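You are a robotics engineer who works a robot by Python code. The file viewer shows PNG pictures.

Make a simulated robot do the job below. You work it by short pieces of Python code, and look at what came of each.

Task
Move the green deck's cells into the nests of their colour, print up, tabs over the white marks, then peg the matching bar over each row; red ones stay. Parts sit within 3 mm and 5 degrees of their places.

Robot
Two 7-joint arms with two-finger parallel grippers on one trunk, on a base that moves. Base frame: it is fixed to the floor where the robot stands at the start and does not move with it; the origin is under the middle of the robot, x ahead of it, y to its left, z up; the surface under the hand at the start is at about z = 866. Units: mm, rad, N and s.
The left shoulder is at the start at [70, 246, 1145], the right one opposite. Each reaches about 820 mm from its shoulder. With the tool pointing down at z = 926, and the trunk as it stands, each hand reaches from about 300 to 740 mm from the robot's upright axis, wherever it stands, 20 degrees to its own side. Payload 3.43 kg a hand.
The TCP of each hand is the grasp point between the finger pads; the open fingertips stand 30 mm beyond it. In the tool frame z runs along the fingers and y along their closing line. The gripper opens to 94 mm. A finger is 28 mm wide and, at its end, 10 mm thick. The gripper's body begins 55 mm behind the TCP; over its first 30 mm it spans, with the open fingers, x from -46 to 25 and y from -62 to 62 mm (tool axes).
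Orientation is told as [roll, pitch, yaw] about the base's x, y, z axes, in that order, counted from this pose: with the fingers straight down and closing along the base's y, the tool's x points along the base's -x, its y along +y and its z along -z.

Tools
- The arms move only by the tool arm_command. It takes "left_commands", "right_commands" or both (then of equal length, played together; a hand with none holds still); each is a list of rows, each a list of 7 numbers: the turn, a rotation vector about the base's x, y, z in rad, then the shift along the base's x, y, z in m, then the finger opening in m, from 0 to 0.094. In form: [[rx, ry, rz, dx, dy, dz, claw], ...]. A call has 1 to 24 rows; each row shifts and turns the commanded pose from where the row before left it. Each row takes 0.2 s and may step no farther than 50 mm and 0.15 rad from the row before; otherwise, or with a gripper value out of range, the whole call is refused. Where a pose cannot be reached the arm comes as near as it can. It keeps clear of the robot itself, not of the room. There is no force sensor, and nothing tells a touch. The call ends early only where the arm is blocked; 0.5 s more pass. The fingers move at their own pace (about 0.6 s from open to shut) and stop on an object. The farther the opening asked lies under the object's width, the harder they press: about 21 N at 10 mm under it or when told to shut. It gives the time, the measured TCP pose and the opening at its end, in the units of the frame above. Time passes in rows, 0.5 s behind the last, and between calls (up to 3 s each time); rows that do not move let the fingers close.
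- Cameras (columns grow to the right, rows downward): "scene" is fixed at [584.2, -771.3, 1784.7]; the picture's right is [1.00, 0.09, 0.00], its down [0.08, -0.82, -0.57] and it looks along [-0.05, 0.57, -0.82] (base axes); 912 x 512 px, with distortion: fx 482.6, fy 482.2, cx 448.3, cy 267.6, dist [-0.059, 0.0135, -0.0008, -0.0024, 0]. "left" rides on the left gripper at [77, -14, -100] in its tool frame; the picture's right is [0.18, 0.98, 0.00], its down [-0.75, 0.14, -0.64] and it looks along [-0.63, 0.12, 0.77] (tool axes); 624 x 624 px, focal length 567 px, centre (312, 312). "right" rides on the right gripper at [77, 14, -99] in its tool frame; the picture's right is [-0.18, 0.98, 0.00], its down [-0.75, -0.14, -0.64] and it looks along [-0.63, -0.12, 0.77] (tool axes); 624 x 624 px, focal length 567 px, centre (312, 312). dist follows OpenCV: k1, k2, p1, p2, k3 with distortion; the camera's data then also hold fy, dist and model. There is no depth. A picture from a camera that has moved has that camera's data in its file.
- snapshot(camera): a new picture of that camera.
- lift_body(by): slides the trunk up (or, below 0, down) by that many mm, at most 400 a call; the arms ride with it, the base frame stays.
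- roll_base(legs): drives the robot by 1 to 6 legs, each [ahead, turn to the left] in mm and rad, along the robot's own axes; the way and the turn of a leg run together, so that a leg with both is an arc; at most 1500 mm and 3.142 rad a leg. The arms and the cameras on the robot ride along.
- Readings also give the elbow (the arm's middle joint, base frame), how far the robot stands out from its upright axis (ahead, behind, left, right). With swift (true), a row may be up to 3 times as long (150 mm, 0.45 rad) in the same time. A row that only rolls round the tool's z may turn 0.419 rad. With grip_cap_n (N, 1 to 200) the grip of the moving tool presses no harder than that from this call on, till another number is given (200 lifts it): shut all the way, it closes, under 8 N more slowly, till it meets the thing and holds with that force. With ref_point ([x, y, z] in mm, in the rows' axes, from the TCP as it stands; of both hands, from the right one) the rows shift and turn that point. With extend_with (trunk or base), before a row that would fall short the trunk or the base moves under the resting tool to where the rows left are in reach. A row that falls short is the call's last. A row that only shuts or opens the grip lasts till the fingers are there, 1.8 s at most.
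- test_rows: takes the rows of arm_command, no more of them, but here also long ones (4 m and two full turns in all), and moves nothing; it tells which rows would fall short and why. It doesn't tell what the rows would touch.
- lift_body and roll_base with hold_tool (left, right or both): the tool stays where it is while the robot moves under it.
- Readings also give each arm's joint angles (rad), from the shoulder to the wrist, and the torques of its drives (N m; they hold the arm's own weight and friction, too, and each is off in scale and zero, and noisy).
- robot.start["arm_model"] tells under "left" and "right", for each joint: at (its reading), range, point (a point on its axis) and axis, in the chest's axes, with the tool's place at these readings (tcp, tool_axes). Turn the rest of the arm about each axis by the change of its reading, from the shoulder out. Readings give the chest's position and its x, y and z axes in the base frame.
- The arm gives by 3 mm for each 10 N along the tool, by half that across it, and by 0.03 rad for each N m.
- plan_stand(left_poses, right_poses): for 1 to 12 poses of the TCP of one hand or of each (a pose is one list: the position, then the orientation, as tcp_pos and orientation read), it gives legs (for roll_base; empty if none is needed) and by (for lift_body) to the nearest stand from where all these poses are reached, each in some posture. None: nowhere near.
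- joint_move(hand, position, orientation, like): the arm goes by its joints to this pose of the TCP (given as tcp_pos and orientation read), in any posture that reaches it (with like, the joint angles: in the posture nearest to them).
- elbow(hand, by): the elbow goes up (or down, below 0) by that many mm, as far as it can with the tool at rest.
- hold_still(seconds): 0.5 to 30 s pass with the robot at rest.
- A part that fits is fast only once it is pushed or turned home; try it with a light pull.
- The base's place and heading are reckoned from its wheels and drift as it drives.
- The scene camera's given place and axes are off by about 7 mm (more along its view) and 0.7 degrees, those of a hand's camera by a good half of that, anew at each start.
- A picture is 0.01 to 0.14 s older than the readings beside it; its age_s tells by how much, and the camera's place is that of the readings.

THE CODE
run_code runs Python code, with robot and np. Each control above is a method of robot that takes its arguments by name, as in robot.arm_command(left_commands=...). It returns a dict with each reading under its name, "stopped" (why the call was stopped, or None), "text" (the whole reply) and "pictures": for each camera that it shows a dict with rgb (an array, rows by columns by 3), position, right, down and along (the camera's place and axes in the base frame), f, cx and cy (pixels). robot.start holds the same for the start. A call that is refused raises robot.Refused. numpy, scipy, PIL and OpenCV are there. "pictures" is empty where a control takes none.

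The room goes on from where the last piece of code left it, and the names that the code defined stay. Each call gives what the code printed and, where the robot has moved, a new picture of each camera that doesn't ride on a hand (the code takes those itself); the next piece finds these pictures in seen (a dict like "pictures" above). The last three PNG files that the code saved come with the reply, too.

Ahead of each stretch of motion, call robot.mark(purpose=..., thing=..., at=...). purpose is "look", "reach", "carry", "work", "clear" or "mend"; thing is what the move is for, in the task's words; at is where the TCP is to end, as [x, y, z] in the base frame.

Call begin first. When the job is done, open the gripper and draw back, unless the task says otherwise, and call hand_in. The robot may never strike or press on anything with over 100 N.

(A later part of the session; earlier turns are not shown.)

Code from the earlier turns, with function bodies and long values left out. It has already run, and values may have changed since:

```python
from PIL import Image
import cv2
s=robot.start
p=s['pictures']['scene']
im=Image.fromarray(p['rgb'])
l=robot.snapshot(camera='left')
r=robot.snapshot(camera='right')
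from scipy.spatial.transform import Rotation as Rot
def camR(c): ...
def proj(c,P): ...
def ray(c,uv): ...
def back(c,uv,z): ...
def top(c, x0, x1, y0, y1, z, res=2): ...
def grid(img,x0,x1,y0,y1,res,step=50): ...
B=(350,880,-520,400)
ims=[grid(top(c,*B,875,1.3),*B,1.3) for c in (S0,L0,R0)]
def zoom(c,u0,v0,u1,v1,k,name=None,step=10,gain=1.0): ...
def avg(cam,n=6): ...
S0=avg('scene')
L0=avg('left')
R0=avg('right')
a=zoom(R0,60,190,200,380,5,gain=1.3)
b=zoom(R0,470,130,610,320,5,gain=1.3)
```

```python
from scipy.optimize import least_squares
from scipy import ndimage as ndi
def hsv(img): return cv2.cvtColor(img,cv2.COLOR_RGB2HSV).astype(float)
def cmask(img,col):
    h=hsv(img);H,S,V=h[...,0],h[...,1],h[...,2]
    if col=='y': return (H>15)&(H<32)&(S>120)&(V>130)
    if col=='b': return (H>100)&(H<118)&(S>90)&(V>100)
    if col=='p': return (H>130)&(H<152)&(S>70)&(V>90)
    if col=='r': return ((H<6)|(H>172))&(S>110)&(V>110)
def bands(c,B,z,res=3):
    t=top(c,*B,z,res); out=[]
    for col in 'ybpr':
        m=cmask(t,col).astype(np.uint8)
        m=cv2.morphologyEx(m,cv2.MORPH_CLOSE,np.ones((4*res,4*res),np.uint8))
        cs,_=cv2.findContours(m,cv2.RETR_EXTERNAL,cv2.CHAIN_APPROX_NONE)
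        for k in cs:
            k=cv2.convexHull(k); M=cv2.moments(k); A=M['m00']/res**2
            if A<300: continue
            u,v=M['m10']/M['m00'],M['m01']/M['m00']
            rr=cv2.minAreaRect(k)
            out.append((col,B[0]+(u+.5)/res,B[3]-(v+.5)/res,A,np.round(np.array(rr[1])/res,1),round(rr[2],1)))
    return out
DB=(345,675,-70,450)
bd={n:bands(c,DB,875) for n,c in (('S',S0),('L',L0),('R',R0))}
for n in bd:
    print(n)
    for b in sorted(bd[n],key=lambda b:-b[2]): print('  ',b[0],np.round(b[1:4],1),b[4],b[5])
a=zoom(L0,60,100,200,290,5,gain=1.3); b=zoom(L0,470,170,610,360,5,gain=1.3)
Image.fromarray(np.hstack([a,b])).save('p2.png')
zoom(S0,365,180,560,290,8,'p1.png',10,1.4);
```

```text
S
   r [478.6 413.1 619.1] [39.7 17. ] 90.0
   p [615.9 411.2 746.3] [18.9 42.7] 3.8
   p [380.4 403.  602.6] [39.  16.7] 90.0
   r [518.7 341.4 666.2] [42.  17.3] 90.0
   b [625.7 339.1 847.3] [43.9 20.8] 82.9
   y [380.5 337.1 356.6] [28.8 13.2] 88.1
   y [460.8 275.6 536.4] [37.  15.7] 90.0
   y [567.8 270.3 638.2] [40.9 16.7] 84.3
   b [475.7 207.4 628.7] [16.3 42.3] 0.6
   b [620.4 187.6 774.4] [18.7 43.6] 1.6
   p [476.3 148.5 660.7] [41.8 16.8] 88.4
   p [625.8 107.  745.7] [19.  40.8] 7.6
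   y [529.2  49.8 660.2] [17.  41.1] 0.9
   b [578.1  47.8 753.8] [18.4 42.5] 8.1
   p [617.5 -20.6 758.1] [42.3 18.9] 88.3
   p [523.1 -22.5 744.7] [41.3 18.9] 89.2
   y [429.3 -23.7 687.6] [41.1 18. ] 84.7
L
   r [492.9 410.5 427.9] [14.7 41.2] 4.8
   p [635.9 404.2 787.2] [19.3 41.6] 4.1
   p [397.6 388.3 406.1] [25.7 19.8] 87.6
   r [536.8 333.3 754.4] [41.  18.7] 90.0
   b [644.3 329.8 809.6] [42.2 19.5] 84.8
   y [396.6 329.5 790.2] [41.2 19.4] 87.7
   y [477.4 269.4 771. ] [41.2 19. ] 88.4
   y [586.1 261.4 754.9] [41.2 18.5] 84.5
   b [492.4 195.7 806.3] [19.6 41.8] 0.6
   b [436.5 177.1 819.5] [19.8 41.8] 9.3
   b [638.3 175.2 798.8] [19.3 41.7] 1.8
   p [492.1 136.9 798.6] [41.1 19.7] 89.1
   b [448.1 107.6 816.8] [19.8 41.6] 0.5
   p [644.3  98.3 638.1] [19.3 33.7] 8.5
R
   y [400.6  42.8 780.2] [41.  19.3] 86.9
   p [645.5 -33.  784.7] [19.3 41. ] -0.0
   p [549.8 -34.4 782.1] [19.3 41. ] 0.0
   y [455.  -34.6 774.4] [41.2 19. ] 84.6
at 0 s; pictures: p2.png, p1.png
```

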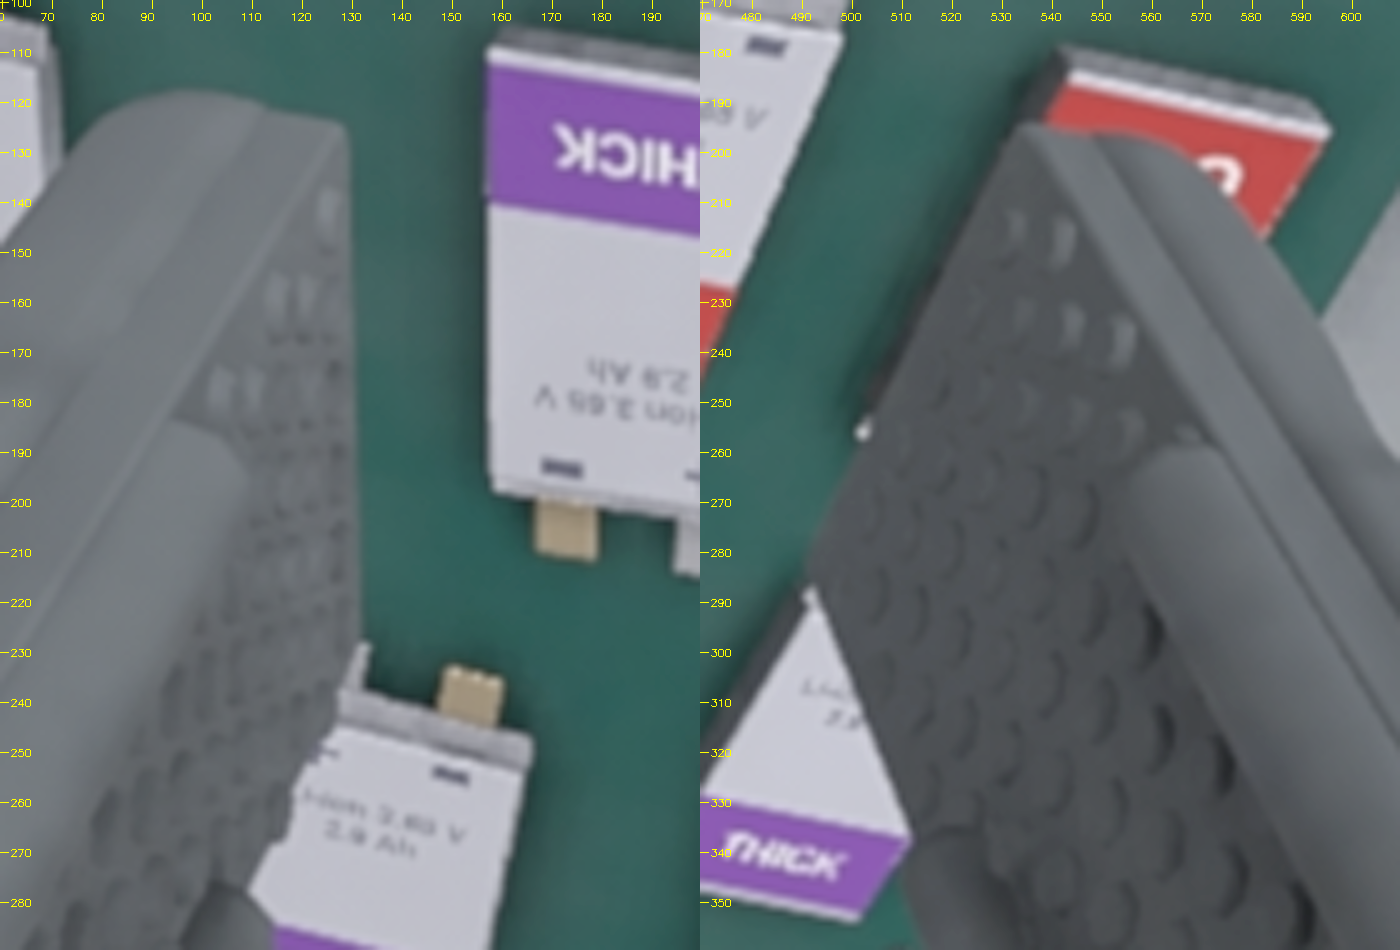

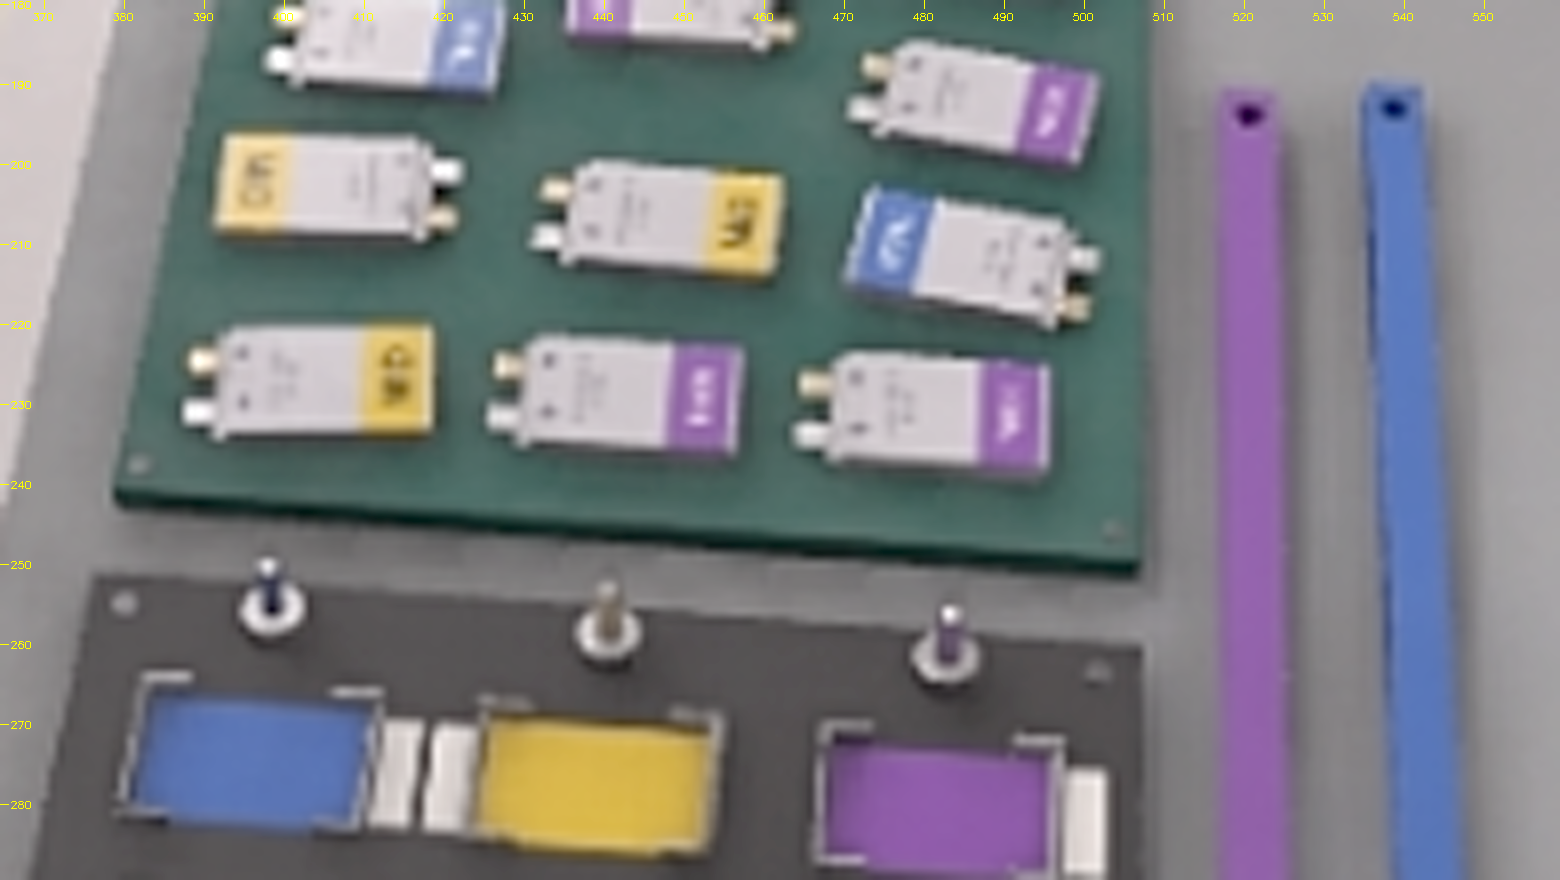

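```python
R_0=np.diag([-1.,1,-1])
def toolR(o): return Rot.from_euler('xyz',o).as_matrix()@R_0
def toolpose(rd,h): return np.array(rd[h+'_tcp_pos'],float),toolR(rd[h+'_orientation'])
for h,c in (('left',L0),('right',R0)):
    t,Rm=toolpose(s,h)
    print(h,'cam in tool',Rm.T@(c['position']-t), np.round(camR(c)@Rm,4))
    pts=np.array([[14,-47,30],[-14,-47,30],[14,47,30],[-14,47,30.]])
    print(proj(c,t+pts@Rm.T))
def adj(c,d):
    c2=dict(c); Rm=Rot.from_rotvec(d[3:6]).as_matrix(); M=camR(c)@Rm.T
    c2['position']=c['position']+d[:3]; c2['right'],c2['down'],c2['along']=M; return c2
cams={'S':S0,'L':L0,'R':R0}
obs=[];pts=[]
for n in 'LR':
    for b in bd[n]:
        if b[3]<740: continue
        off=np.array([-17,9]) if n=='L' else np.array([-26,11])
        m=[q for q in bd['S'] if q[0]==b[0] and np.hypot(*(np.array(b[1:3])+off-q[1:3]))<10 and q[3]>600]
        if not m: continue
        i=len(pts); pts.append([b[1],b[2],875]); obs.append((n,i,proj(cams[n],[b[1],b[2],875]),.5)); obs.append(('S',i,proj(S0,[m[0][1],m[0][2],875]),.4))
nb=len(pts)
man=[{'S':(380,254.7),'R':(329,60)},{'S':(501.7,263.3),'R':(373.8,344.5)},{'S':(381.8,237.4),'R':(400.3,40.3)},{'S':(503.8,245.6),'R':(424.3,340.5)},
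 {'S':(398,250.3),'R':(334.7,136.3)},{'S':(440.6,253),'R':(352.5,246.3)},{'S':(483.3,256.1),'R':(366.7,331.5)},
 {'S':(520.6,193.6),'L':(146.5,347.7)},{'S':(538.7,192.8),'L':(154.5,383.7)},{'S':(521.8,355.2),'R':(177.7,400.7)},{'S':(546.2,353.8),'R':(197.3,427.6)}]
for m in man:
    i=len(pts); pts.append(back(S0,m['S'],875)[0])
    for n in m: obs.append((n,i,np.array(m[n]),.5))
pts=np.array(pts,float)
def res0(x):
    cc={n:adj(cams[n],x[6*k:6*k+6]) for k,n in enumerate('SLR')}; P=x[18:].reshape(-1,3)
    r=[(proj(cc[n],P[i])-uv)/sg for n,i,uv,sg in obs]
    r.append(x[:3]/7);r.append(x[3:6]/.012)
    for k in (1,2): r.append(x[6*k:6*k+3]/3);r.append(x[6*k+3:6*k+6]/.007)
    r.append((P[:nb,2]-P[:nb,2].mean())/1.5)
    r.append((P[nb:nb+2,2]-P[nb:nb+2,2].mean())/.3);r.append((P[nb+2:nb+4,2]-P[nb+2:nb+4,2].mean())/.3);r.append((P[-4:,2]-P[-4:,2].mean())/.3)
    return np.concatenate(r)
o=least_squares(res0,np.r_[np.zeros(18),pts.ravel()],x_scale='jac',loss='soft_l1')
print(o.cost,np.round(o.x[:18].reshape(3,6),4)); print(np.round(o.x[18:].reshape(-1,3),1))
S1,L1,R1=[adj(cams[n],o.x[6*k:6*k+6]) for k,n in enumerate('SLR')]
for z in (250,280,310): print('base',z,np.round(back(S1,[(262,376),(310,377),(257,393),(315,399),(231,351),(293,275),(338,278),(355,291)],z)[:,:2]))
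print('table edge',np.round(back(S1,[(306,505),(352,300),(395,100)],858)))
print('ybar',np.round(back(S1,[(612,238),(605.3,420)],872)))
```

```text
left cam in tool [ 78.71376065 -13.72129311 -98.1       ] [[ 1.833e-01  9.831e-01  4.000e-04]
 [-7.523e-01  1.405e-01 -6.437e-01]
 [-6.328e-01  1.177e-01  7.653e-01]]
[[125.02063912 150.55764612]
 [127.65517138 247.47662737]
 [497.8456862  214.03689764]
 [459.98506617 297.54810269]]
right cam in tool [ 77.81452211  14.022408   -99.6919366 ] [[-1.826e-01  9.832e-01 -7.000e-04]
 [-7.552e-01 -1.407e-01 -6.403e-01]
 [-6.296e-01 -1.164e-01  7.681e-01]]
[[125.02814538 210.60196973]
 [162.68936147 294.35697934]
 [495.53084638 147.26331588]
 [493.35041844 244.25705788]]
3.320837551877079 [[ 2.5203e+00 -2.4056e+00 -3.7650e+00  3.0000e-03 -5.6000e-03 -7.4000e-03]
 [ 2.1586e+00 -8.5290e-01  3.2410e-01 -2.7000e-03 -5.9000e-03  0.0000e+00]
 [-3.1971e+00  1.3594e+00  2.8810e-01  1.4000e-03  2.0000e-03  5.8000e-03]]
[[ 583.4  257.6  886.4]
 [ 634.3  173.9  886.9]
 [ 491.9  193.8  886.9]
 [ 640.4  324.4  886.4]
 [ 491.9  136.5  886.3]
 [ 631.7  396.5  886.6]
 [ 535.2  327.5  886.5]
 [ 445.   -33.7  886.8]
 [ 537.1  -32.9  886.8]
 [ 630.1  -31.1  886.7]
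 [ 375.7 -119.   879.9]
 [ 658.3 -117.8  879.8]
 [ 371.6  -67.8  880.1]
 [ 661.8  -66.4  880.1]
 [ 420.8 -122.7  907.4]
 [ 517.3 -122.5  907.7]
 [ 614.2 -122.   907.6]
 [ 702.3  108.3  879.5]
 [ 748.9  115.6  879.5]
 [ 705.1 -344.6  879.6]
 [ 754.8 -337.4  879.5]]
base 250 [[ -84. -201.]
 [  79. -189.]
 [ -82. -261.]
 [ 114. -263.]
 [-220. -122.]
 [ -89.  212.]
 [  87.  214.]
 [ 163.  162.]]
base 280 [[ -70. -213.]
 [  89. -201.]
 [ -69. -271.]
 [ 123. -273.]
 [-204. -135.]
 [ -76.  193.]
 [  97.  195.]
 [ 171.  144.]]
base 310 [[ -57. -224.]
 [  99. -212.]
 [ -56. -281.]
 [ 133. -283.]
 [-188. -148.]
 [ -63.  174.]
 [ 106.  176.]
 [ 180.  126.]]
table edge [[ 332. -657.  858.]
 [ 329. -233.  858.]
 [ 315.  497.  858.]]
ybar [[ 926.  -12.  872.]
 [ 866. -463.  872.]]
at 0 s; pictures: none, as the robot has not moved
```

```python
AM=s['arm_model']
def fk(h,q):
    m=AM[h]; Rm=np.eye(3); t=np.zeros(3); ax=[];pt=[]
    for i in range(7):
        a=np.array(m['axis'][i]);a=a/np.linalg.norm(a);p_=np.array(m['point'][i])
        ax.append(Rm@a);pt.append(Rm@p_+t)
        Ri=Rot.from_rotvec(a*(q[i]-m['at'][i])).as_matrix()
        t=Rm@(p_-Ri@p_)+t; Rm=Rm@Ri
    return Rm@np.array(m['tcp'])+t, Rm@np.array(m['tool_axes']).T, np.array(ax),np.array(pt)
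for yaw in (0,np.pi):
  P=[[410,400,905,0,0,yaw],[615,405,905,0,0,yaw],[420,-530,905,0,0,yaw],[615,-530,905,0,0,yaw],[615,-30,905,0,0,yaw],[420,-30,905,0,0,yaw]]
  r_=robot.plan_stand(right_poses=P); print(yaw,r_['text'])
  r_=robot.plan_stand(left_poses=P); print('left',yaw,r_['text'])
P=[[410,400,905,0,0,3.14],[615,405,905,0,0,3.14],[420,-530,905,0,0,3.14],[615,-530,905,0,0,3.14],[896,-238,905,0,0,1.5]]
print(robot.plan_stand(right_poses=P)['text'])
print(robot.test_rows(right_commands=[[0,0,0,.1,0.1,-.25,.09],[0,0,-3.1,0,0,0,.09],[0,0,0,.2,.4,0,.09]]))
```

```text
0 legs: None
by: None
left 0 legs: None
by: None
3.141592653589793 legs: None
by: None
left 3.141592653589793 legs: None
by: None
legs: [[225.0, 0.0], [0.0, 1.047]]
by: 0.0
{'stopped': None, 'text': 'right hand would fall short: row 3 (row 3: joint 2 at its end (1 is at the shoulder); short by 247.0 mm and 0.0 rad; no clear posture reaches the last pose from here; with extend_with the robot looks for a place from which the rows are in reach)', 'right hand would fall short': 'row 3 (row 3: joint 2 at its end (1 is at the shoulder); short by 247.0 mm and 0.0 rad; no clear posture reaches the last pose from here; with extend_with the robot looks for a place from which the rows are in reach)', 'pictures': {}}
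at 0 s; pictures: scene
```

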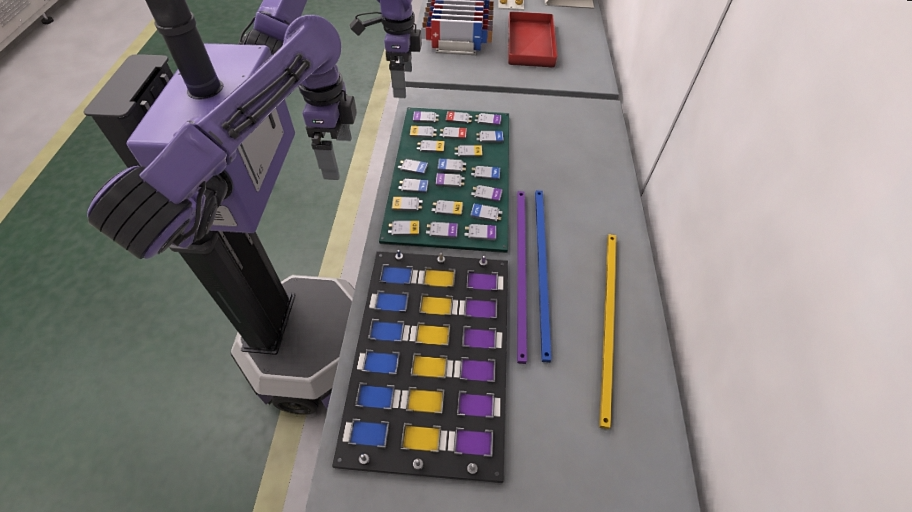

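```python
def Rz(a): return np.array([[np.cos(a),-np.sin(a),0],[np.sin(a),np.cos(a),0],[0,0,1]])
_A={h:np.array(AM[h]['axis'])/np.linalg.norm(AM[h]['axis'],axis=1)[:,None] for h in AM}
_P={h:np.array(AM[h]['point']) for h in AM}
def rod(a,t):
    K=np.array([[0,-a[2],a[1]],[a[2],0,-a[0]],[-a[1],a[0],0]]); return np.eye(3)+np.sin(t)*K+(1-np.cos(t))*K@K
def fk(h,q):
    m=AM[h]; Rm=np.eye(3); t=np.zeros(3); ax=[];pt=[]
    for i in range(7):
        a=_A[h][i];p_=_P[h][i]
        ax.append(Rm@a);pt.append(Rm@p_+t)
        Ri=rod(a,q[i]-m['at'][i])
        t=Rm@(p_-Ri@p_)+t; Rm=Rm@Ri
    return Rm@np.array(m['tcp'])+t, Rm@np.array(m['tool_axes']).T, np.array(ax),np.array(pt)
def ik(h,p_,Rm,q0,it=60,mg=0.05):
    rg=np.array(AM[h]['range']); lo,hi=rg[:,0]+mg,rg[:,1]-mg; q=np.clip(np.array(q0,float),lo,hi)
    for k in range(it):
        t,Rr,ax,pt=fk(h,q)
        e=np.r_[(p_-t)/300,cv2.Rodrigues(Rm@Rr.T)[0].ravel()]
        if np.abs(e).max()<1e-3: break
        J=np.r_[np.cross(ax,t-pt).T/300,ax.T]
        n=np.linalg.norm(e); e2=e*min(1,.4/n)
        w=np.ones(7)
        for _ in range(3):
            dq=w*((J*w).T@np.linalg.solve((J*w)@(J*w).T+1e-3*np.eye(6),e2))
            bad=((q+dq<lo)&(q<=lo+1e-6))|((q+dq>hi)&(q>=hi-1e-6))
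            if not bad.any(): break
            w[bad]=0
        q=np.clip(q+dq,lo,hi)
    return q,np.linalg.norm(e[:3])*300,np.linalg.norm(e[3:]),pt
def tochest(p_,Rm,st):
    x,y,th,z=st; return Rz(-th)@(np.array(p_,float)-[x,y,z]),Rz(-th)@Rm
key=[(410,400),(615,405),(615,190),(410,190),(420,-30),(615,-30),(420,-170),(420,-350),(420,-530),(615,-530),(615,-350),(705,-120),(752,-110),(896,-238)]
qs=np.array(AM['right']['at'])
for st in [(0,0,.8,1145),(0,0,1.05,1145),(0,0,1.3,1145),(0,0,1.57,1145),(50,0,.8,1145),(50,0,1.05,1145),(50,0,1.3,1145),(100,0,1.05,1145),(100,0,.8,1145)]:
    out=[]
    for k in key:
        best=999
        for yaw in (0,np.pi):
          for q0 in (qs,[2.0,.5,1.0,1.0,1.5,1.5,0],[1.2,.3,0,1.0,0,1.5,0]):
            pp,Rm=tochest([*k,910],toolR([0,0,yaw]),st)
            q,e,er,pt=ik('right',pp,Rm,q0); best=min(best,e+300*er)
            if best<1: break
          if best<1: break
        out.append(int(best))
    print(st,out)
```

```text
(0, 0, 0.8, 1145) [0, 73, 0, 0, 55, 0, 71, 0, 0, 0, 0, 0, 0, 92]
(0, 0, 1.05, 1145) [0, 0, 0, 0, 101, 0, 69, 0, 0, 0, 0, 0, 0, 163]
(0, 0, 1.3, 1145) [0, 0, 0, 22, 110, 0, 29, 0, 0, 23, 0, 0, 0, 67]
(0, 0, 1.57, 1145) [0, 0, 0, 68, 72, 0, 0, 0, 73, 121, 0, 0, 0, 109]
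(50, 0, 0.8, 1145) [0, 1, 0, 0, 105, 0, 126, 0, 0, 0, 0, 0, 0, 8]
(50, 0, 1.05, 1145) [0, 0, 0, 0, 156, 0, 115, 0, 0, 0, 0, 0, 0, 0]
(50, 0, 1.3, 1145) [0, 0, 0, 54, 164, 0, 65, 0, 0, 0, 0, 0, 0, 13]
(100, 0, 1.05, 1145) [0, 0, 0, 4, 208, 0, 152, 0, 0, 0, 0, 0, 0, 0]
(100, 0, 0.8, 1145) [0, 0, 0, 0, 149, 0, 177, 18, 0, 0, 0, 0, 0, 0]
at 0 s; pictures: none, as the robot has not moved
```

```python
zoom(R0,0,0,260,90,5,'p1.png',20,1.5)
print('floor under table',np.round(back(R1,[(0,45),(100,22),(180,3),(60,5),(10,20)],0)))
# chest corners (symmetric about y=0)
def sym(uvR,uvL):
    f=lambda x:np.r_[proj(S1,[x[0],-x[1],x[2]])-uvR,proj(S1,[x[0],x[1],x[2]])-uvL]
    o=least_squares(f,[100,150,1000]);return np.round(o.x),round(o.cost,1)
print('chest front bottom',sym((255,232),(295,132)))
print('chest back top',sym((127,142),(203,43)))
def reach(st,pts,yaw,z=910):
    out=[]
    for k in pts:
        best=(999,None)
        for q0 in ([2.66,.75,1.2,2.0,1.76,2.0,0],[2.0,.5,1.0,1.0,1.5,1.5,0],[2.2,1.3,1.3,1.8,1.5,2,0],[1.2,.3,0,1.0,0,1.5,0]):
            pp,Rm=tochest([k[0],k[1],z],toolR([0,0,yaw]),st)
            q,e,er,pt=ik('right',pp,Rm,q0,mg=.1)
            if e+300*er<best[0]: best=(e+300*er,q)
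            if best[0]<1: break
        out.append(best)
    return out
bs=bands(S1,(345,675,-70,450),886)
for b in sorted(bs,key=lambda b:-b[2]): print('  ',b[0],np.round(b[1:4],1),b[4],b[5])
for st in [(0,0,0,1145),(0,0,.4,1145),(0,0,.6,1145),(70,38,1.0,1145),(110,60,.8,1145)]:
    print(st)
    for y in (400,330,260,190,120,50,-30,-175,-247,-319,-391,-463,-535):
        print('%5d'%y,[('%.2f'%q[3] if e<1 else ' -- ') for e,q in reach(st,[(x,y) for x in (415,517,615)],np.pi)])
```

```text
floor under table [[ 469. -830.    0.]
 [ 465. -599.    0.]
 [ 460. -422.    0.]
 [ 420. -667.    0.]
 [ 427. -784.    0.]]
chest front bottom (array([125., 163., 990.]), np.float64(0.5))
chest back top (array([ -29.,  166., 1224.]), np.float64(4.5))
   r [496.  398.7 605.1] [16.7 39.5] 1.3
   p [631.7 396.8 729.3] [18.8 42.2] 2.9
   p [399.3 388.8 590.1] [38.7 16.5] 89.0
   r [535.1 327.7 651.4] [41.7 17. ] 90.0
   b [640.9 325.2 833.8] [43.3 20.7] 83.3
   y [398.9 323.6 345.3] [28.5 13. ] 88.6
   y [477.6 262.5 530.2] [37.  15.7] 90.0
   y [583.1 257.3 621.1] [40.4 16.5] 84.7
   b [492.  195.  616.7] [42. 16.] 90.0
   b [634.4 175.1 762.1] [18.5 43.2] 1.9
   p [492.1 136.8 638.8] [41.  16.3] 90.0
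   p [639.1  95.5 731.4] [18.8 40.4] 7.9
   y [543.5  39.2 644.5] [16.8 40.7] 1.6
   b [591.6  37.1 734.4] [18.2 42. ] 8.4
   p [630.1 -30.8 736.1] [41.7 18.7] 90.0
   p [536.9 -32.5 722.2] [40.7 18.6] 89.2
   y [444.5 -33.4 667.8] [40.5 17.8] 84.8
(0, 0, 0, 1145)
  400 [' -- ', ' -- ', ' -- ']
  330 [' -- ', ' -- ', ' -- ']
  260 [' -- ', ' -- ', ' -- ']
  190 ['1.14', ' -- ', ' -- ']
  120 ['1.46', '0.97', ' -- ']
   50 ['1.70', '1.27', '0.45']
  -30 ['1.91', '1.50', '0.90']
 -175 ['2.13', '1.71', '1.18']
 -247 ['2.16', '1.74', '1.21']
 -319 ['2.13', '1.71', '1.18']
 -391 ['2.05', '1.63', '1.08']
 -463 ['1.91', '1.49', '0.90']
 -535 ['1.73', '1.29', '0.52']
(0, 0, 0.4, 1145)
  400 [' -- ', ' -- ', ' -- ']
  330 ['0.89', ' -- ', ' -- ']
  260 ['1.34', '0.94', ' -- ']
  190 ['1.65', '1.32', '0.78']
  120 ['1.91', '1.59', '1.14']
   50 ['2.12', '1.79', '1.37']
  -30 ['2.31', '1.96', '1.55']
 -175 [' -- ', '2.11', '1.70']
 -247 [' -- ', '2.11', '1.69']
 -319 ['2.40', '2.04', '1.63']
 -391 ['2.26', '1.92', '1.51']
 -463 ['2.08', '1.76', '1.34']
 -535 ['1.85', '1.53', '1.08']
(0, 0, 0.6, 1145)
  400 ['0.71', ' -- ', ' -- ']
  330 ['1.25', '0.88', ' -- ']
  260 ['1.60', '1.30', '0.81']
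  190 ['1.88', '1.60', '1.20']
  120 ['2.11', '1.82', '1.45']
   50 ['2.31', '2.00', '1.63']
  -30 [' -- ', '2.15', '1.77']
 -175 [' -- ', '2.26', '1.87']
 -247 [' -- ', '2.22', '1.83']
 -319 [' -- ', '2.12', '1.74']
 -391 [' -- ', '1.97', '1.60']
 -463 ['2.06', '1.78', '1.40']
 -535 ['1.81', '1.53', '1.12']
(70, 38, 1.0, 1145)
  400 ['1.74', '1.58', '1.31']
  330 ['2.03', '1.87', '1.61']
  260 ['2.28', '2.11', '1.85']
  190 [' -- ', '2.32', '2.04']
  120 [' -- ', ' -- ', '2.19']
   50 [' -- ', ' -- ', '2.29']
  -30 [' -- ', ' -- ', '2.33']
 -175 [' -- ', ' -- ', ' -- ']
 -247 [' -- ', '2.36', '2.08']
 -319 ['2.33', '2.15', '1.89']
 -391 ['2.07', '1.91', '1.66']
 -463 ['1.78', ' -- ', '1.36']
 -535 [' -- ', '1.26', '0.94']
(110, 60, 0.8, 1145)
  400 ['1.64', '1.50', '1.25']
  330 ['1.95', '1.81', '1.58']
  260 ['2.22', '2.07', '1.83']
  190 [' -- ', '2.29', '2.04']
  120 [' -- ', ' -- ', '2.21']
   50 [' -- ', ' -- ', '2.33']
  -30 [' -- ', ' -- ', '2.40']
 -175 [' -- ', ' -- ', '2.32']
 -247 [' -- ', ' -- ', '2.20']
 -319 [' -- ', '2.28', '2.03']
 -391 ['2.19', '2.04', '1.80']
 -463 ['1.91', '1.77', '1.53']
 -535 [' -- ', '1.44', '1.18']
at 0 s; pictures: p1.png
```

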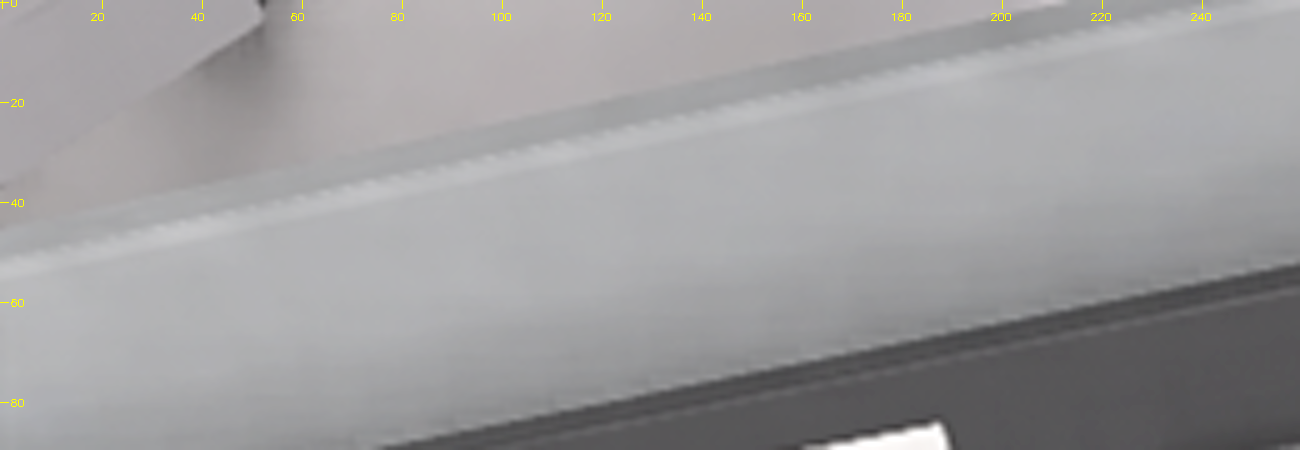

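```python
LOG=[]
def snap(cam='right',n=5,tag=''):
    ps=[robot.snapshot(camera=cam)['pictures'][cam] for _ in range(n)]
    c=dict(ps[-1]); c['rgb']=np.round(np.mean([q['rgb'] for q in ps],0)).astype(np.uint8)
    c['rd']={k:v for k,v in last.items() if k not in('pictures','text')}; c['tag']=tag; c['cam']=cam
    LOG.append(c); return c
def show(rd):
    print('stop',rd['stopped'],'t',rd['clock'],'tcp',rd['right_tcp_pos'],rd['right_orientation'],'w',rd['right_gripper_width'],'q',rd['right_joint angles'],'base',rd['robot x, y, heading'],'chest',rd['chest position'])
last=s
R0['rd']={k:v for k,v in s.items() if k not in('pictures','text')}
robot.mark(purpose='reach',thing='cells on the green deck',at=[358,-3,1207])
last=robot.roll_base(legs=[[0,0.35]])
print(last['text'])
RA=snap('right',8,'A0'); LA=snap('left',3,'A0'); SA=snap('scene',4,'A0')
Image.fromarray(np.hstack([LA['rgb'],RA['rgb']])).save('p1.png')
```

```text
clock: 1.9
left_tcp_pos: [310.0, 332.8, 1144.3]
left_orientation: [-0.001, 0.001, 0.348]
left_gripper_width: 94.1
left_joint angles: [2.712, 0.85, 0.857, 2.005, 1.682, 1.866, -2.857]
left_joint torques: [9.53, -3.42, 6.13, -4.21, 0.12, -0.05, 0.01]
left_elbow: [9.9, 479.7, 1325.6]
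right_tcp_pos: [359.0, -2.9, 1207.9]
right_orientation: [-0.001, 0.0, 0.35]
right_gripper_width: 94.1
right_joint angles: [2.663, 0.747, 1.218, 2.016, 1.761, 2.037, -2.662]
right_joint torques: [8.34, -3.26, 5.93, -6.48, -0.02, 0.06, -0.15]
right_elbow: [322.1, -331.9, 1349.2]
trunk travel left (down, up): [-725.0, 115.0]
robot x, y, heading: [1.1, 1.1, 0.346]
stands out: [460.0, 272.0, 528.0, 494.0]
chest position: [0.7, 1.3, 1144.4]
chest axes: [[0.9395, 0.3425, -0.0001], [-0.3425, 0.9395, -0.0005], [-0.0001, 0.0005, 1.0]]
at 2 s; pictures: scene, p1.png
```

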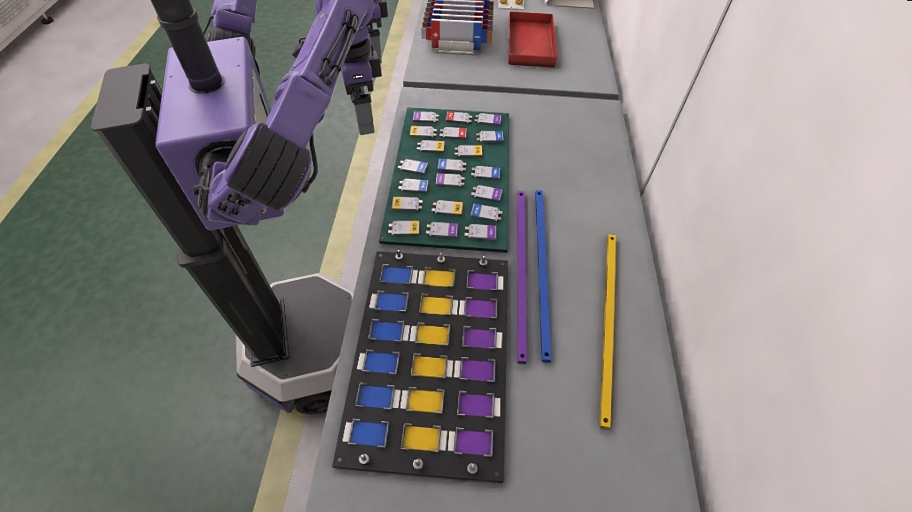

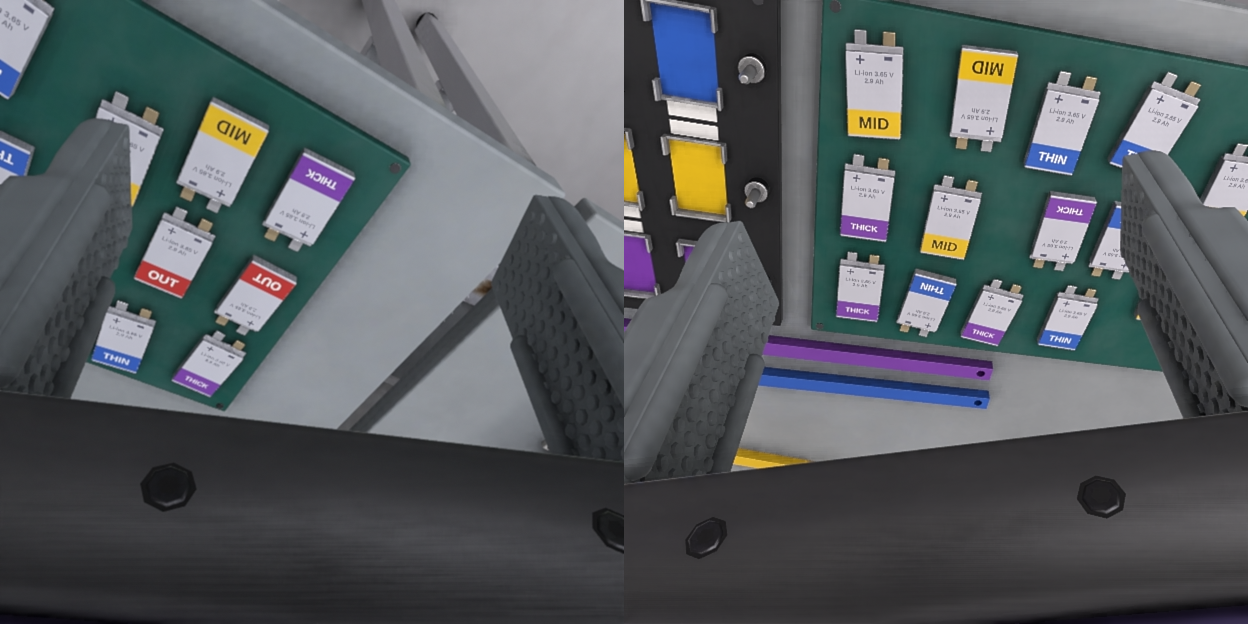

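```python
CMD={'p':np.array(last['right_tcp_pos'],float),'yaw':0.348,'w':94.}
NX={'b':420.5,'y':517.3,'p':614.1}
NY=[-169.,-241,-313,-385,-457,-529]
def ndir(col,j): return (1 if j%2==0 else -1)*(-1 if col=='y' else 1)
CELL={'P1':[421,389,0,1],'P2':[610,398,-.06,-1],'Y1':[420,324,.04,1],'B1':[619,323,.1,-1],'Y2':[456,262,.03,-1],'Y3':[562,255,.095,-1],
'B2':[415,180,-.16,-1],'B3':[513,195,-.01,1],'B4':[613,175,-.03,-1],'B5':[425,107,-.01,-1],'P3':[513,137,.015,1],'P4':[618,98,-.14,-1],
'Y4':[416,42,.05,1],'Y5':[522,40,-.02,-1],'B6':[613,34,-.145,1],'Y6':[423,-35,.09,-1],'P5':[515,-33,0,-1],'P6':[609,-31,0,-1]}
def test(way,w=.05):
    rows=[];p_=CMD['p'].copy();yw=CMD['yaw']
    for k in way:
        d=np.array(k[:3])-p_; dy=k[3]-yw; n=2 if abs(dy)>3 else 1
        for _ in range(n): rows.append([0,0,dy/n,*(d/n/1000),w])
        p_=np.array(k[:3],float);yw=k[3]
    return robot.test_rows(right_commands=rows)['text']
pi=np.pi
for nm in ('Y6','B5','P5','P6','Y5','B2','B4','P4'):
    c=CELL[nm]; print(nm,0,test([[c[0],c[1],950,c[2]],[c[0],c[1],908,c[2]]]))
c=CELL['Y6']; st0=[[c[0],c[1],908,c[2]],[c[0],c[1],950,c[2]],[517,-241,950,-pi]]
for nm in ('B5','P5','P6','Y5','B2','B3','B4','P4'):
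    c=CELL[nm]; print(nm,'-pi',test(st0+[[c[0],c[1],950,c[2]-pi],[c[0],c[1],908,c[2]-pi]]))
for col in 'bp':
  for j in (0,1,2,4,5):
    print(col,j,'-pi',test(st0+[[NX[col],NY[j],950,-pi],[NX[col],NY[j],908,-pi]]))
    print(col,j,'-2pi',test(st0+[[NX[col],NY[j],950,-2*pi],[NX[col],NY[j],908,-2*pi]]))
```

```text
Y6 0 every row is in reach
B5 0 every row is in reach
P5 0 every row is in reach
P6 0 every row is in reach
Y5 0 every row is in reach
B2 0 every row is in reach
B4 0 every row is in reach
P4 0 every row is in reach
B5 -pi every row is in reach
P5 -pi every row is in reach
P6 -pi every row is in reach
Y5 -pi every row is in reach
B2 -pi every row is in reach
B3 -pi every row is in reach
B4 -pi every row is in reach
P4 -pi every row is in reach
b 0 -pi every row is in reach
b 0 -2pi right hand would fall short: row 6, 7 (row 6: joint 1, 7 at its end (1 is at the shoulder); short by 20.0 mm and 0.506 rad; another posture of the arm reaches the last pose; with extend_with the robot looks for a place from which the rows are in reach)
b 1 -pi every row is in reach
b 1 -2pi every row is in reach
b 2 -pi every row is in reach
b 2 -2pi every row is in reach
b 4 -pi every row is in reach
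b 4 -2pi every row is in reach
b 5 -pi every row is in reach
b 5 -2pi every row is in reach
p 0 -pi every row is in reach
p 0 -2pi right hand would fall short: row 7 (row 7: joint 3, 7 at its end (1 is at the shoulder); short by 12.0 mm and 0.017 rad; another posture of the arm reaches the last pose; with extend_with the robot looks for a place from which the rows are in reach)
p 1 -pi every row is in reach
p 1 -2pi right hand would fall short: row 7 (row 7: joint 3, 7 at its end (1 is at the shoulder); short by 22.0 mm and 0.0 rad; another posture of the arm reaches the last pose; with extend_with the robot looks for a place from which the rows are in reach)
p 2 -pi every row is in reach
p 2 -2pi every row is in reach
p 4 -pi every row is in reach
p 4 -2pi every row is in reach
p 5 -pi every row is in reach
p 5 -2pi every row is in reach
at 2 s; pictures: scene
```

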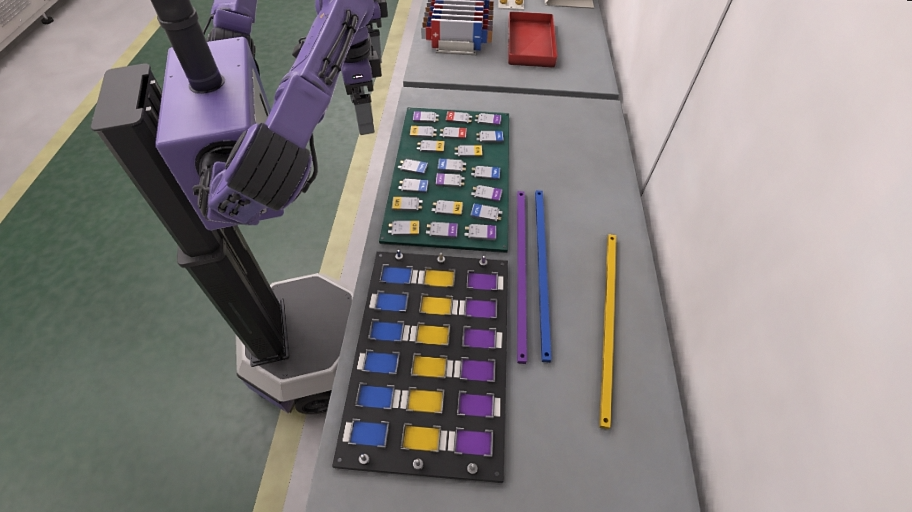

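```python
def mkrows(path,w0,w1,wspan=(0,1),v=47.,vr=.145,ease=(True,True),nmin=1):
    # path: dense Nx4 (x,y,z,yaw). Equal-time rows with soft start and stop.
    path=np.asarray(path,float); d=np.diff(path,axis=0)
    ds=np.linalg.norm(d[:,:3],axis=1); sc=np.r_[0,np.cumsum(ds)]; sm=(sc[1:]+sc[:-1])/2
    vv=np.full(len(ds),v)
    if ease[0]: vv=np.minimum(vv,np.sqrt(12**2+2*22*sm))
    if ease[1]: vv=np.minimum(vv,np.sqrt(8**2+2*20*(sc[-1]-sm)))
    cost=np.r_[0,np.cumsum(np.maximum(np.maximum(ds/vv,np.abs(d[:,3])/vr),1e-9))]
    N=max(nmin,int(np.ceil(cost[-1]-1e-6))); tt=np.linspace(0,cost[-1],N+1)
    Q=np.stack([np.interp(tt,cost,path[:,k]) for k in range(4)],1); D=np.diff(Q,axis=0)
    f=np.clip((np.arange(1,N+1)/N-wspan[0])/max(wspan[1]-wspan[0],1e-6),0,1); W=w0+(w1-w0)*f
    return [[0,0,float(D[i,3]),*map(float,D[i,:3]/1000),float(W[i]/1000)] for i in range(N)]
def play(rows,**kw):
    global last
    for i in range(0,len(rows),24):
        rr=rows[i:i+24]
        last=robot.arm_command(right_commands=rr,**kw)
        a=np.array(rr); CMD['p']=CMD['p']+a[:,3:6].sum(0)*1000; CMD['yaw']+=a[:,2].sum(); CMD['w']=a[-1,6]*1000
        if last['stopped']: 
            print(last['text']); raise RuntimeError('stopped')
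    e=np.array(last['right_tcp_pos'])-CMD['p']; o_=last['right_orientation']
    print('  t %.1f n %d cmd'%(last['clock'],len(rows)),np.round(CMD['p'],1),'%.3f'%CMD['yaw'],'err',np.round(e,1),o_[:2],'%.3f'%wrap(o_[2]-CMD['yaw']),'w',last['right_gripper_width'],'q',np.round(last['right_joint angles'],2),'cz',last['chest position'][2])
    return last
def wrap(a): return (a+pi)%(2*pi)-pi
def cur(): return np.r_[CMD['p'],CMD['yaw']]
def line(to,n=50): return cur()+(np.array(to,float)-cur())*np.linspace(0,1,n)[:,None]
c=CELL['Y6']
robot.mark(purpose='reach',thing='yellow cell',at=[c[0],c[1],908])
play(mkrows(line([c[0]-8,c[1]+4,1040,.1]),94,56,(0,.7)))
A1=snap(tag='A1'); Image.fromarray(A1['rgb']).resize((1248,1248),Image.LANCZOS).save('p1.png')
```

```text
t 3.8 n 6 cmd [ 415.  -31. 1040.] 0.100 err [-2.3  1.  -1.5] [0.006, 0.002] -0.003 w 56.3 q [ 2.4   0.91  0.98  2.24  1.53  1.64 -2.25] cz 1144.4
at 4 s; pictures: scene, p1.png
```

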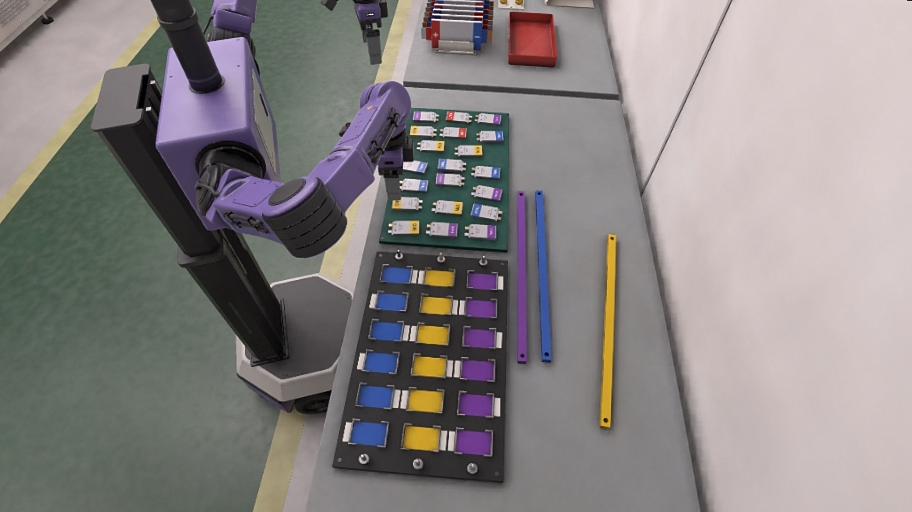

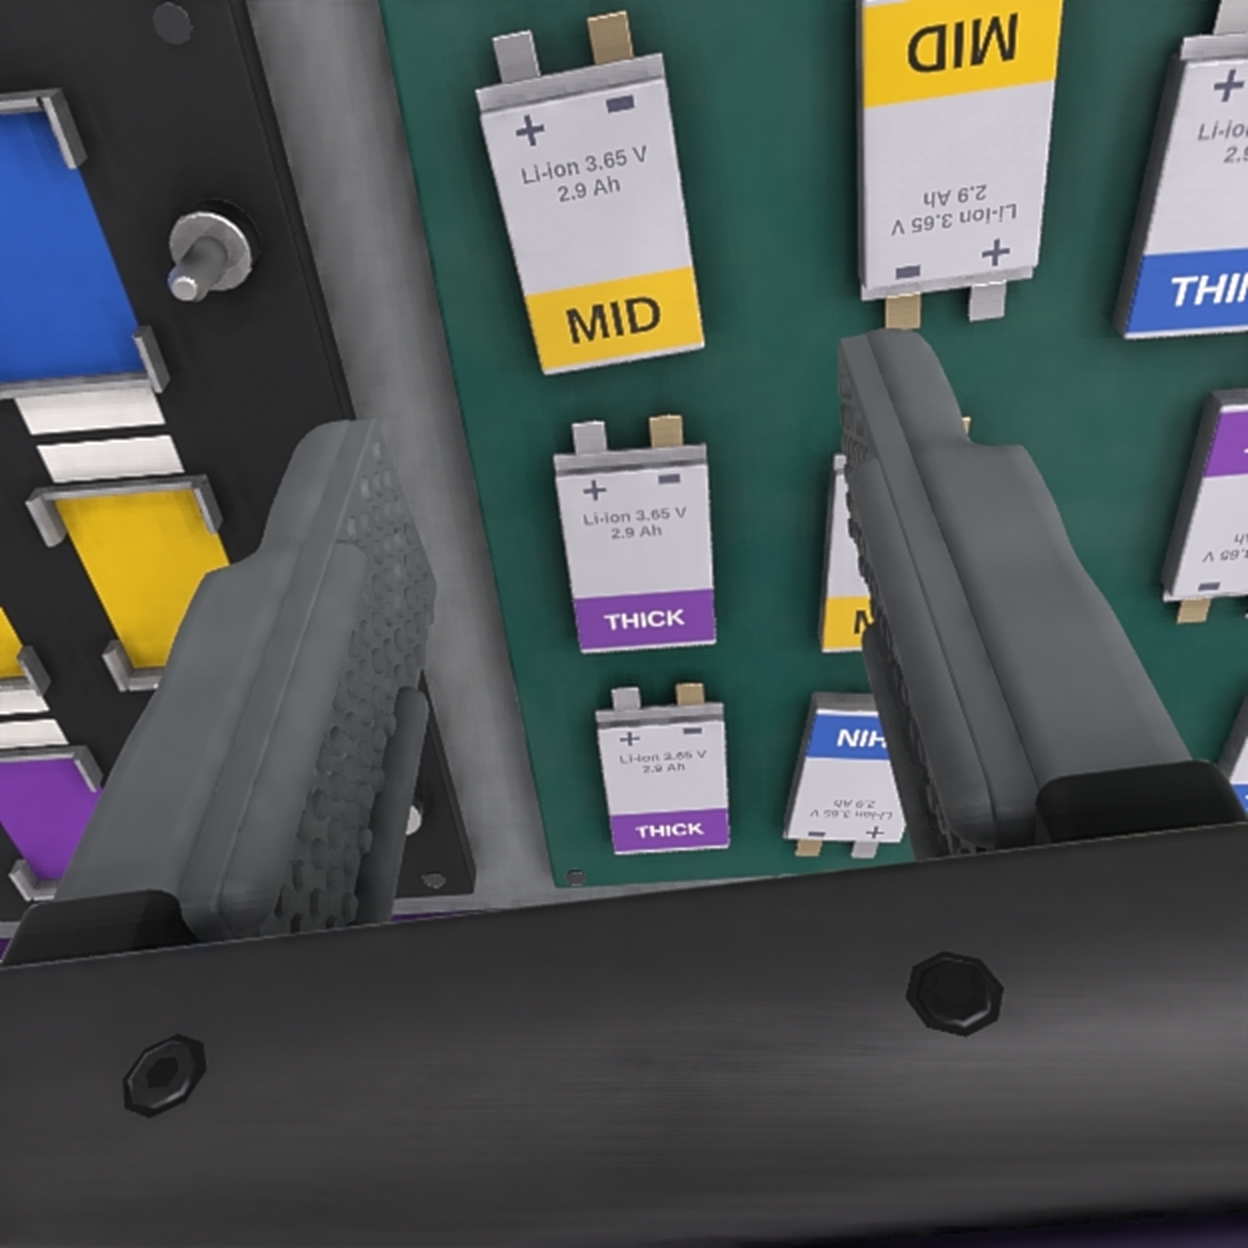

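```python
play(mkrows(line([423,-35,950,.09]),56,52))
A2=snap(n=8,tag='A2'); Image.fromarray(A2['rgb']).resize((1248,1248),Image.LANCZOS).save('p1.png')
# nominal mount, and the tool pose that each picture implies
Mn=np.array([[-0.1826,0.9832,-0.0007],[-0.7552,-0.1407,-0.6403],[-0.6296,-0.1164,0.7681]])
for c in (R0,RA,A1,A2):
    t,Rm=toolpose(c['rd'],'right'); print(np.round(Rm.T@(c['position']-t),1),np.round(camR(c)@Rm,4).tolist(),c['age_s'])
```

```text
t 5.4 n 4 cmd [423. -35. 950.] 0.090 err [-0.9  0.9  0.2] [0.003, 0.002] 0.001 w 51.5 q [ 2.23  0.9   0.87  2.26  1.38  1.43 -2.11] cz 1144.4
[ 77.8  14.  -99.7] [[-0.1826, 0.9832, -0.0007], [-0.7552, -0.1407, -0.6403], [-0.6296, -0.1164, 0.7681]] 0.019
[ 77.1  15.2 -99.7] [[-0.1856, 0.9826, 0.0001], [-0.7529, -0.1422, -0.6425], [-0.6314, -0.1193, 0.7663]] 0.022
[ 76.1  16.  -99.5] [[-0.183, 0.9831, 0.0021], [-0.7526, -0.1387, -0.6437], [-0.6325, -0.1194, 0.7653]] 0.042
[ 78.3  16.4 -99.5] [[-0.1838, 0.983, 0.0005], [-0.7525, -0.1404, -0.6434], [-0.6324, -0.1187, 0.7655]] 0.048
at 5 s; pictures: scene, p1.png
```

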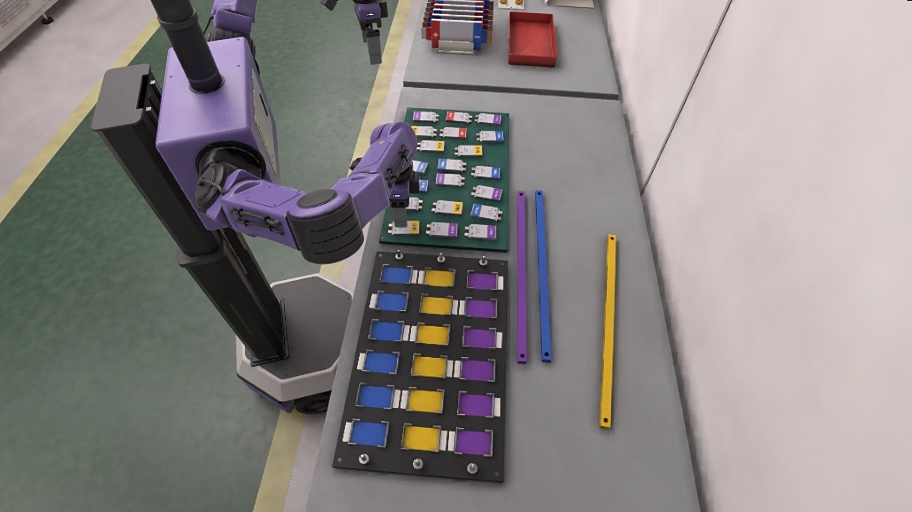

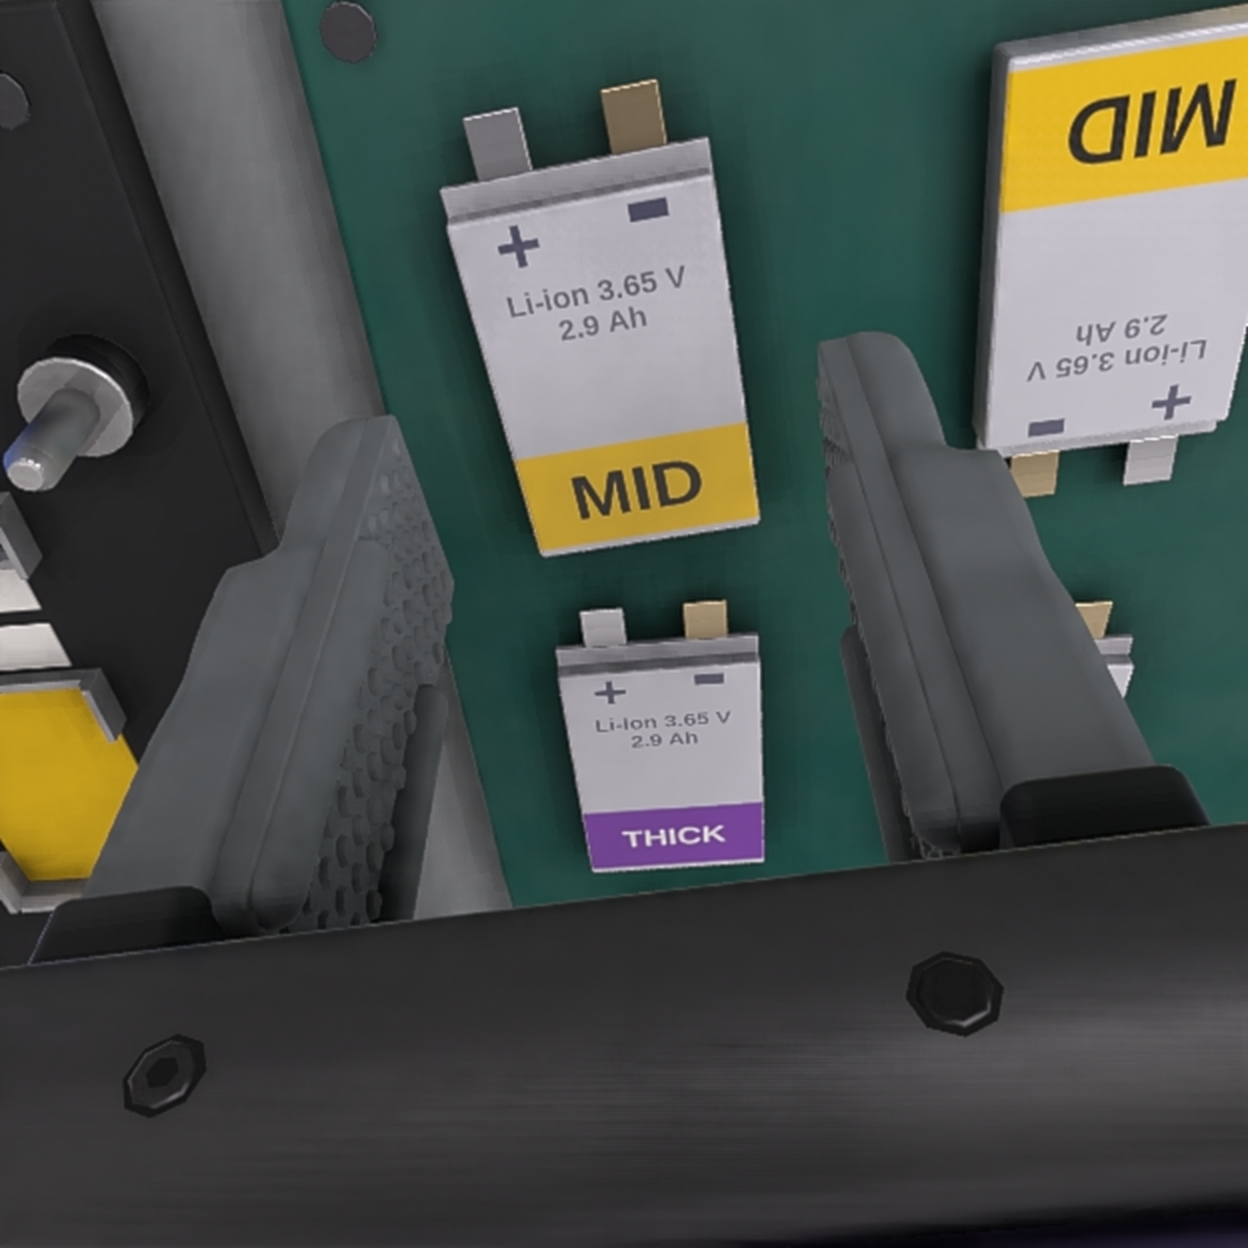

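```python
def toploc(c,x,y,z,th,hu,hv,res):
    us=(np.arange(int(2*hu*res))+.5)/res-hu; vs=hv-(np.arange(int(2*hv*res))+.5)/res
    U,V=np.meshgrid(us,vs); X=x+U*np.cos(th)-V*np.sin(th); Y=y+U*np.sin(th)+V*np.cos(th)
    uv=proj(c,np.stack([X,Y,np.full_like(X,z)],-1)).astype(np.float32)
    return cv2.remap(c['rgb'],uv[...,0],uv[...,1],cv2.INTER_CUBIC)
def ruler(img,hu,hv,res,step=5):
    img=img.copy()
    for u in range(-int(hu//step)*step,int(hu)+1,step):
        x=int((u+hu)*res); cv2.line(img,(x,0),(x,10),(255,0,0),1); cv2.putText(img,str(u),(x-8,22),0,.4,(255,0,0),1)
    for v in range(-int(hv//step)*step,int(hv)+1,step):
        y=int((hv-v)*res); cv2.line(img,(0,y),(10,y),(255,0,0),1); cv2.putText(img,str(v),(12,y+4),0,.4,(255,0,0),1)
    return img
a=ruler(toploc(A2,426,-34,886,.09,55,30,12),55,30,12); b=ruler(toploc(A1,426,-34,886,.09,55,30,12),55,30,12)
Image.fromarray(np.vstack([a,b])).save('p1.png')
a=zoom(A2,140,190,240,320,7,gain=1.4); b=zoom(A2,390,150,490,280,7,gain=1.4)
Image.fromarray(np.hstack([a,b])).save('p2.png')
zoom(A2,0,150,100,330,7,'p3.png',gain=1.4);
```

```text
at 5 s; pictures: p1.png, p2.png, p3.png
```

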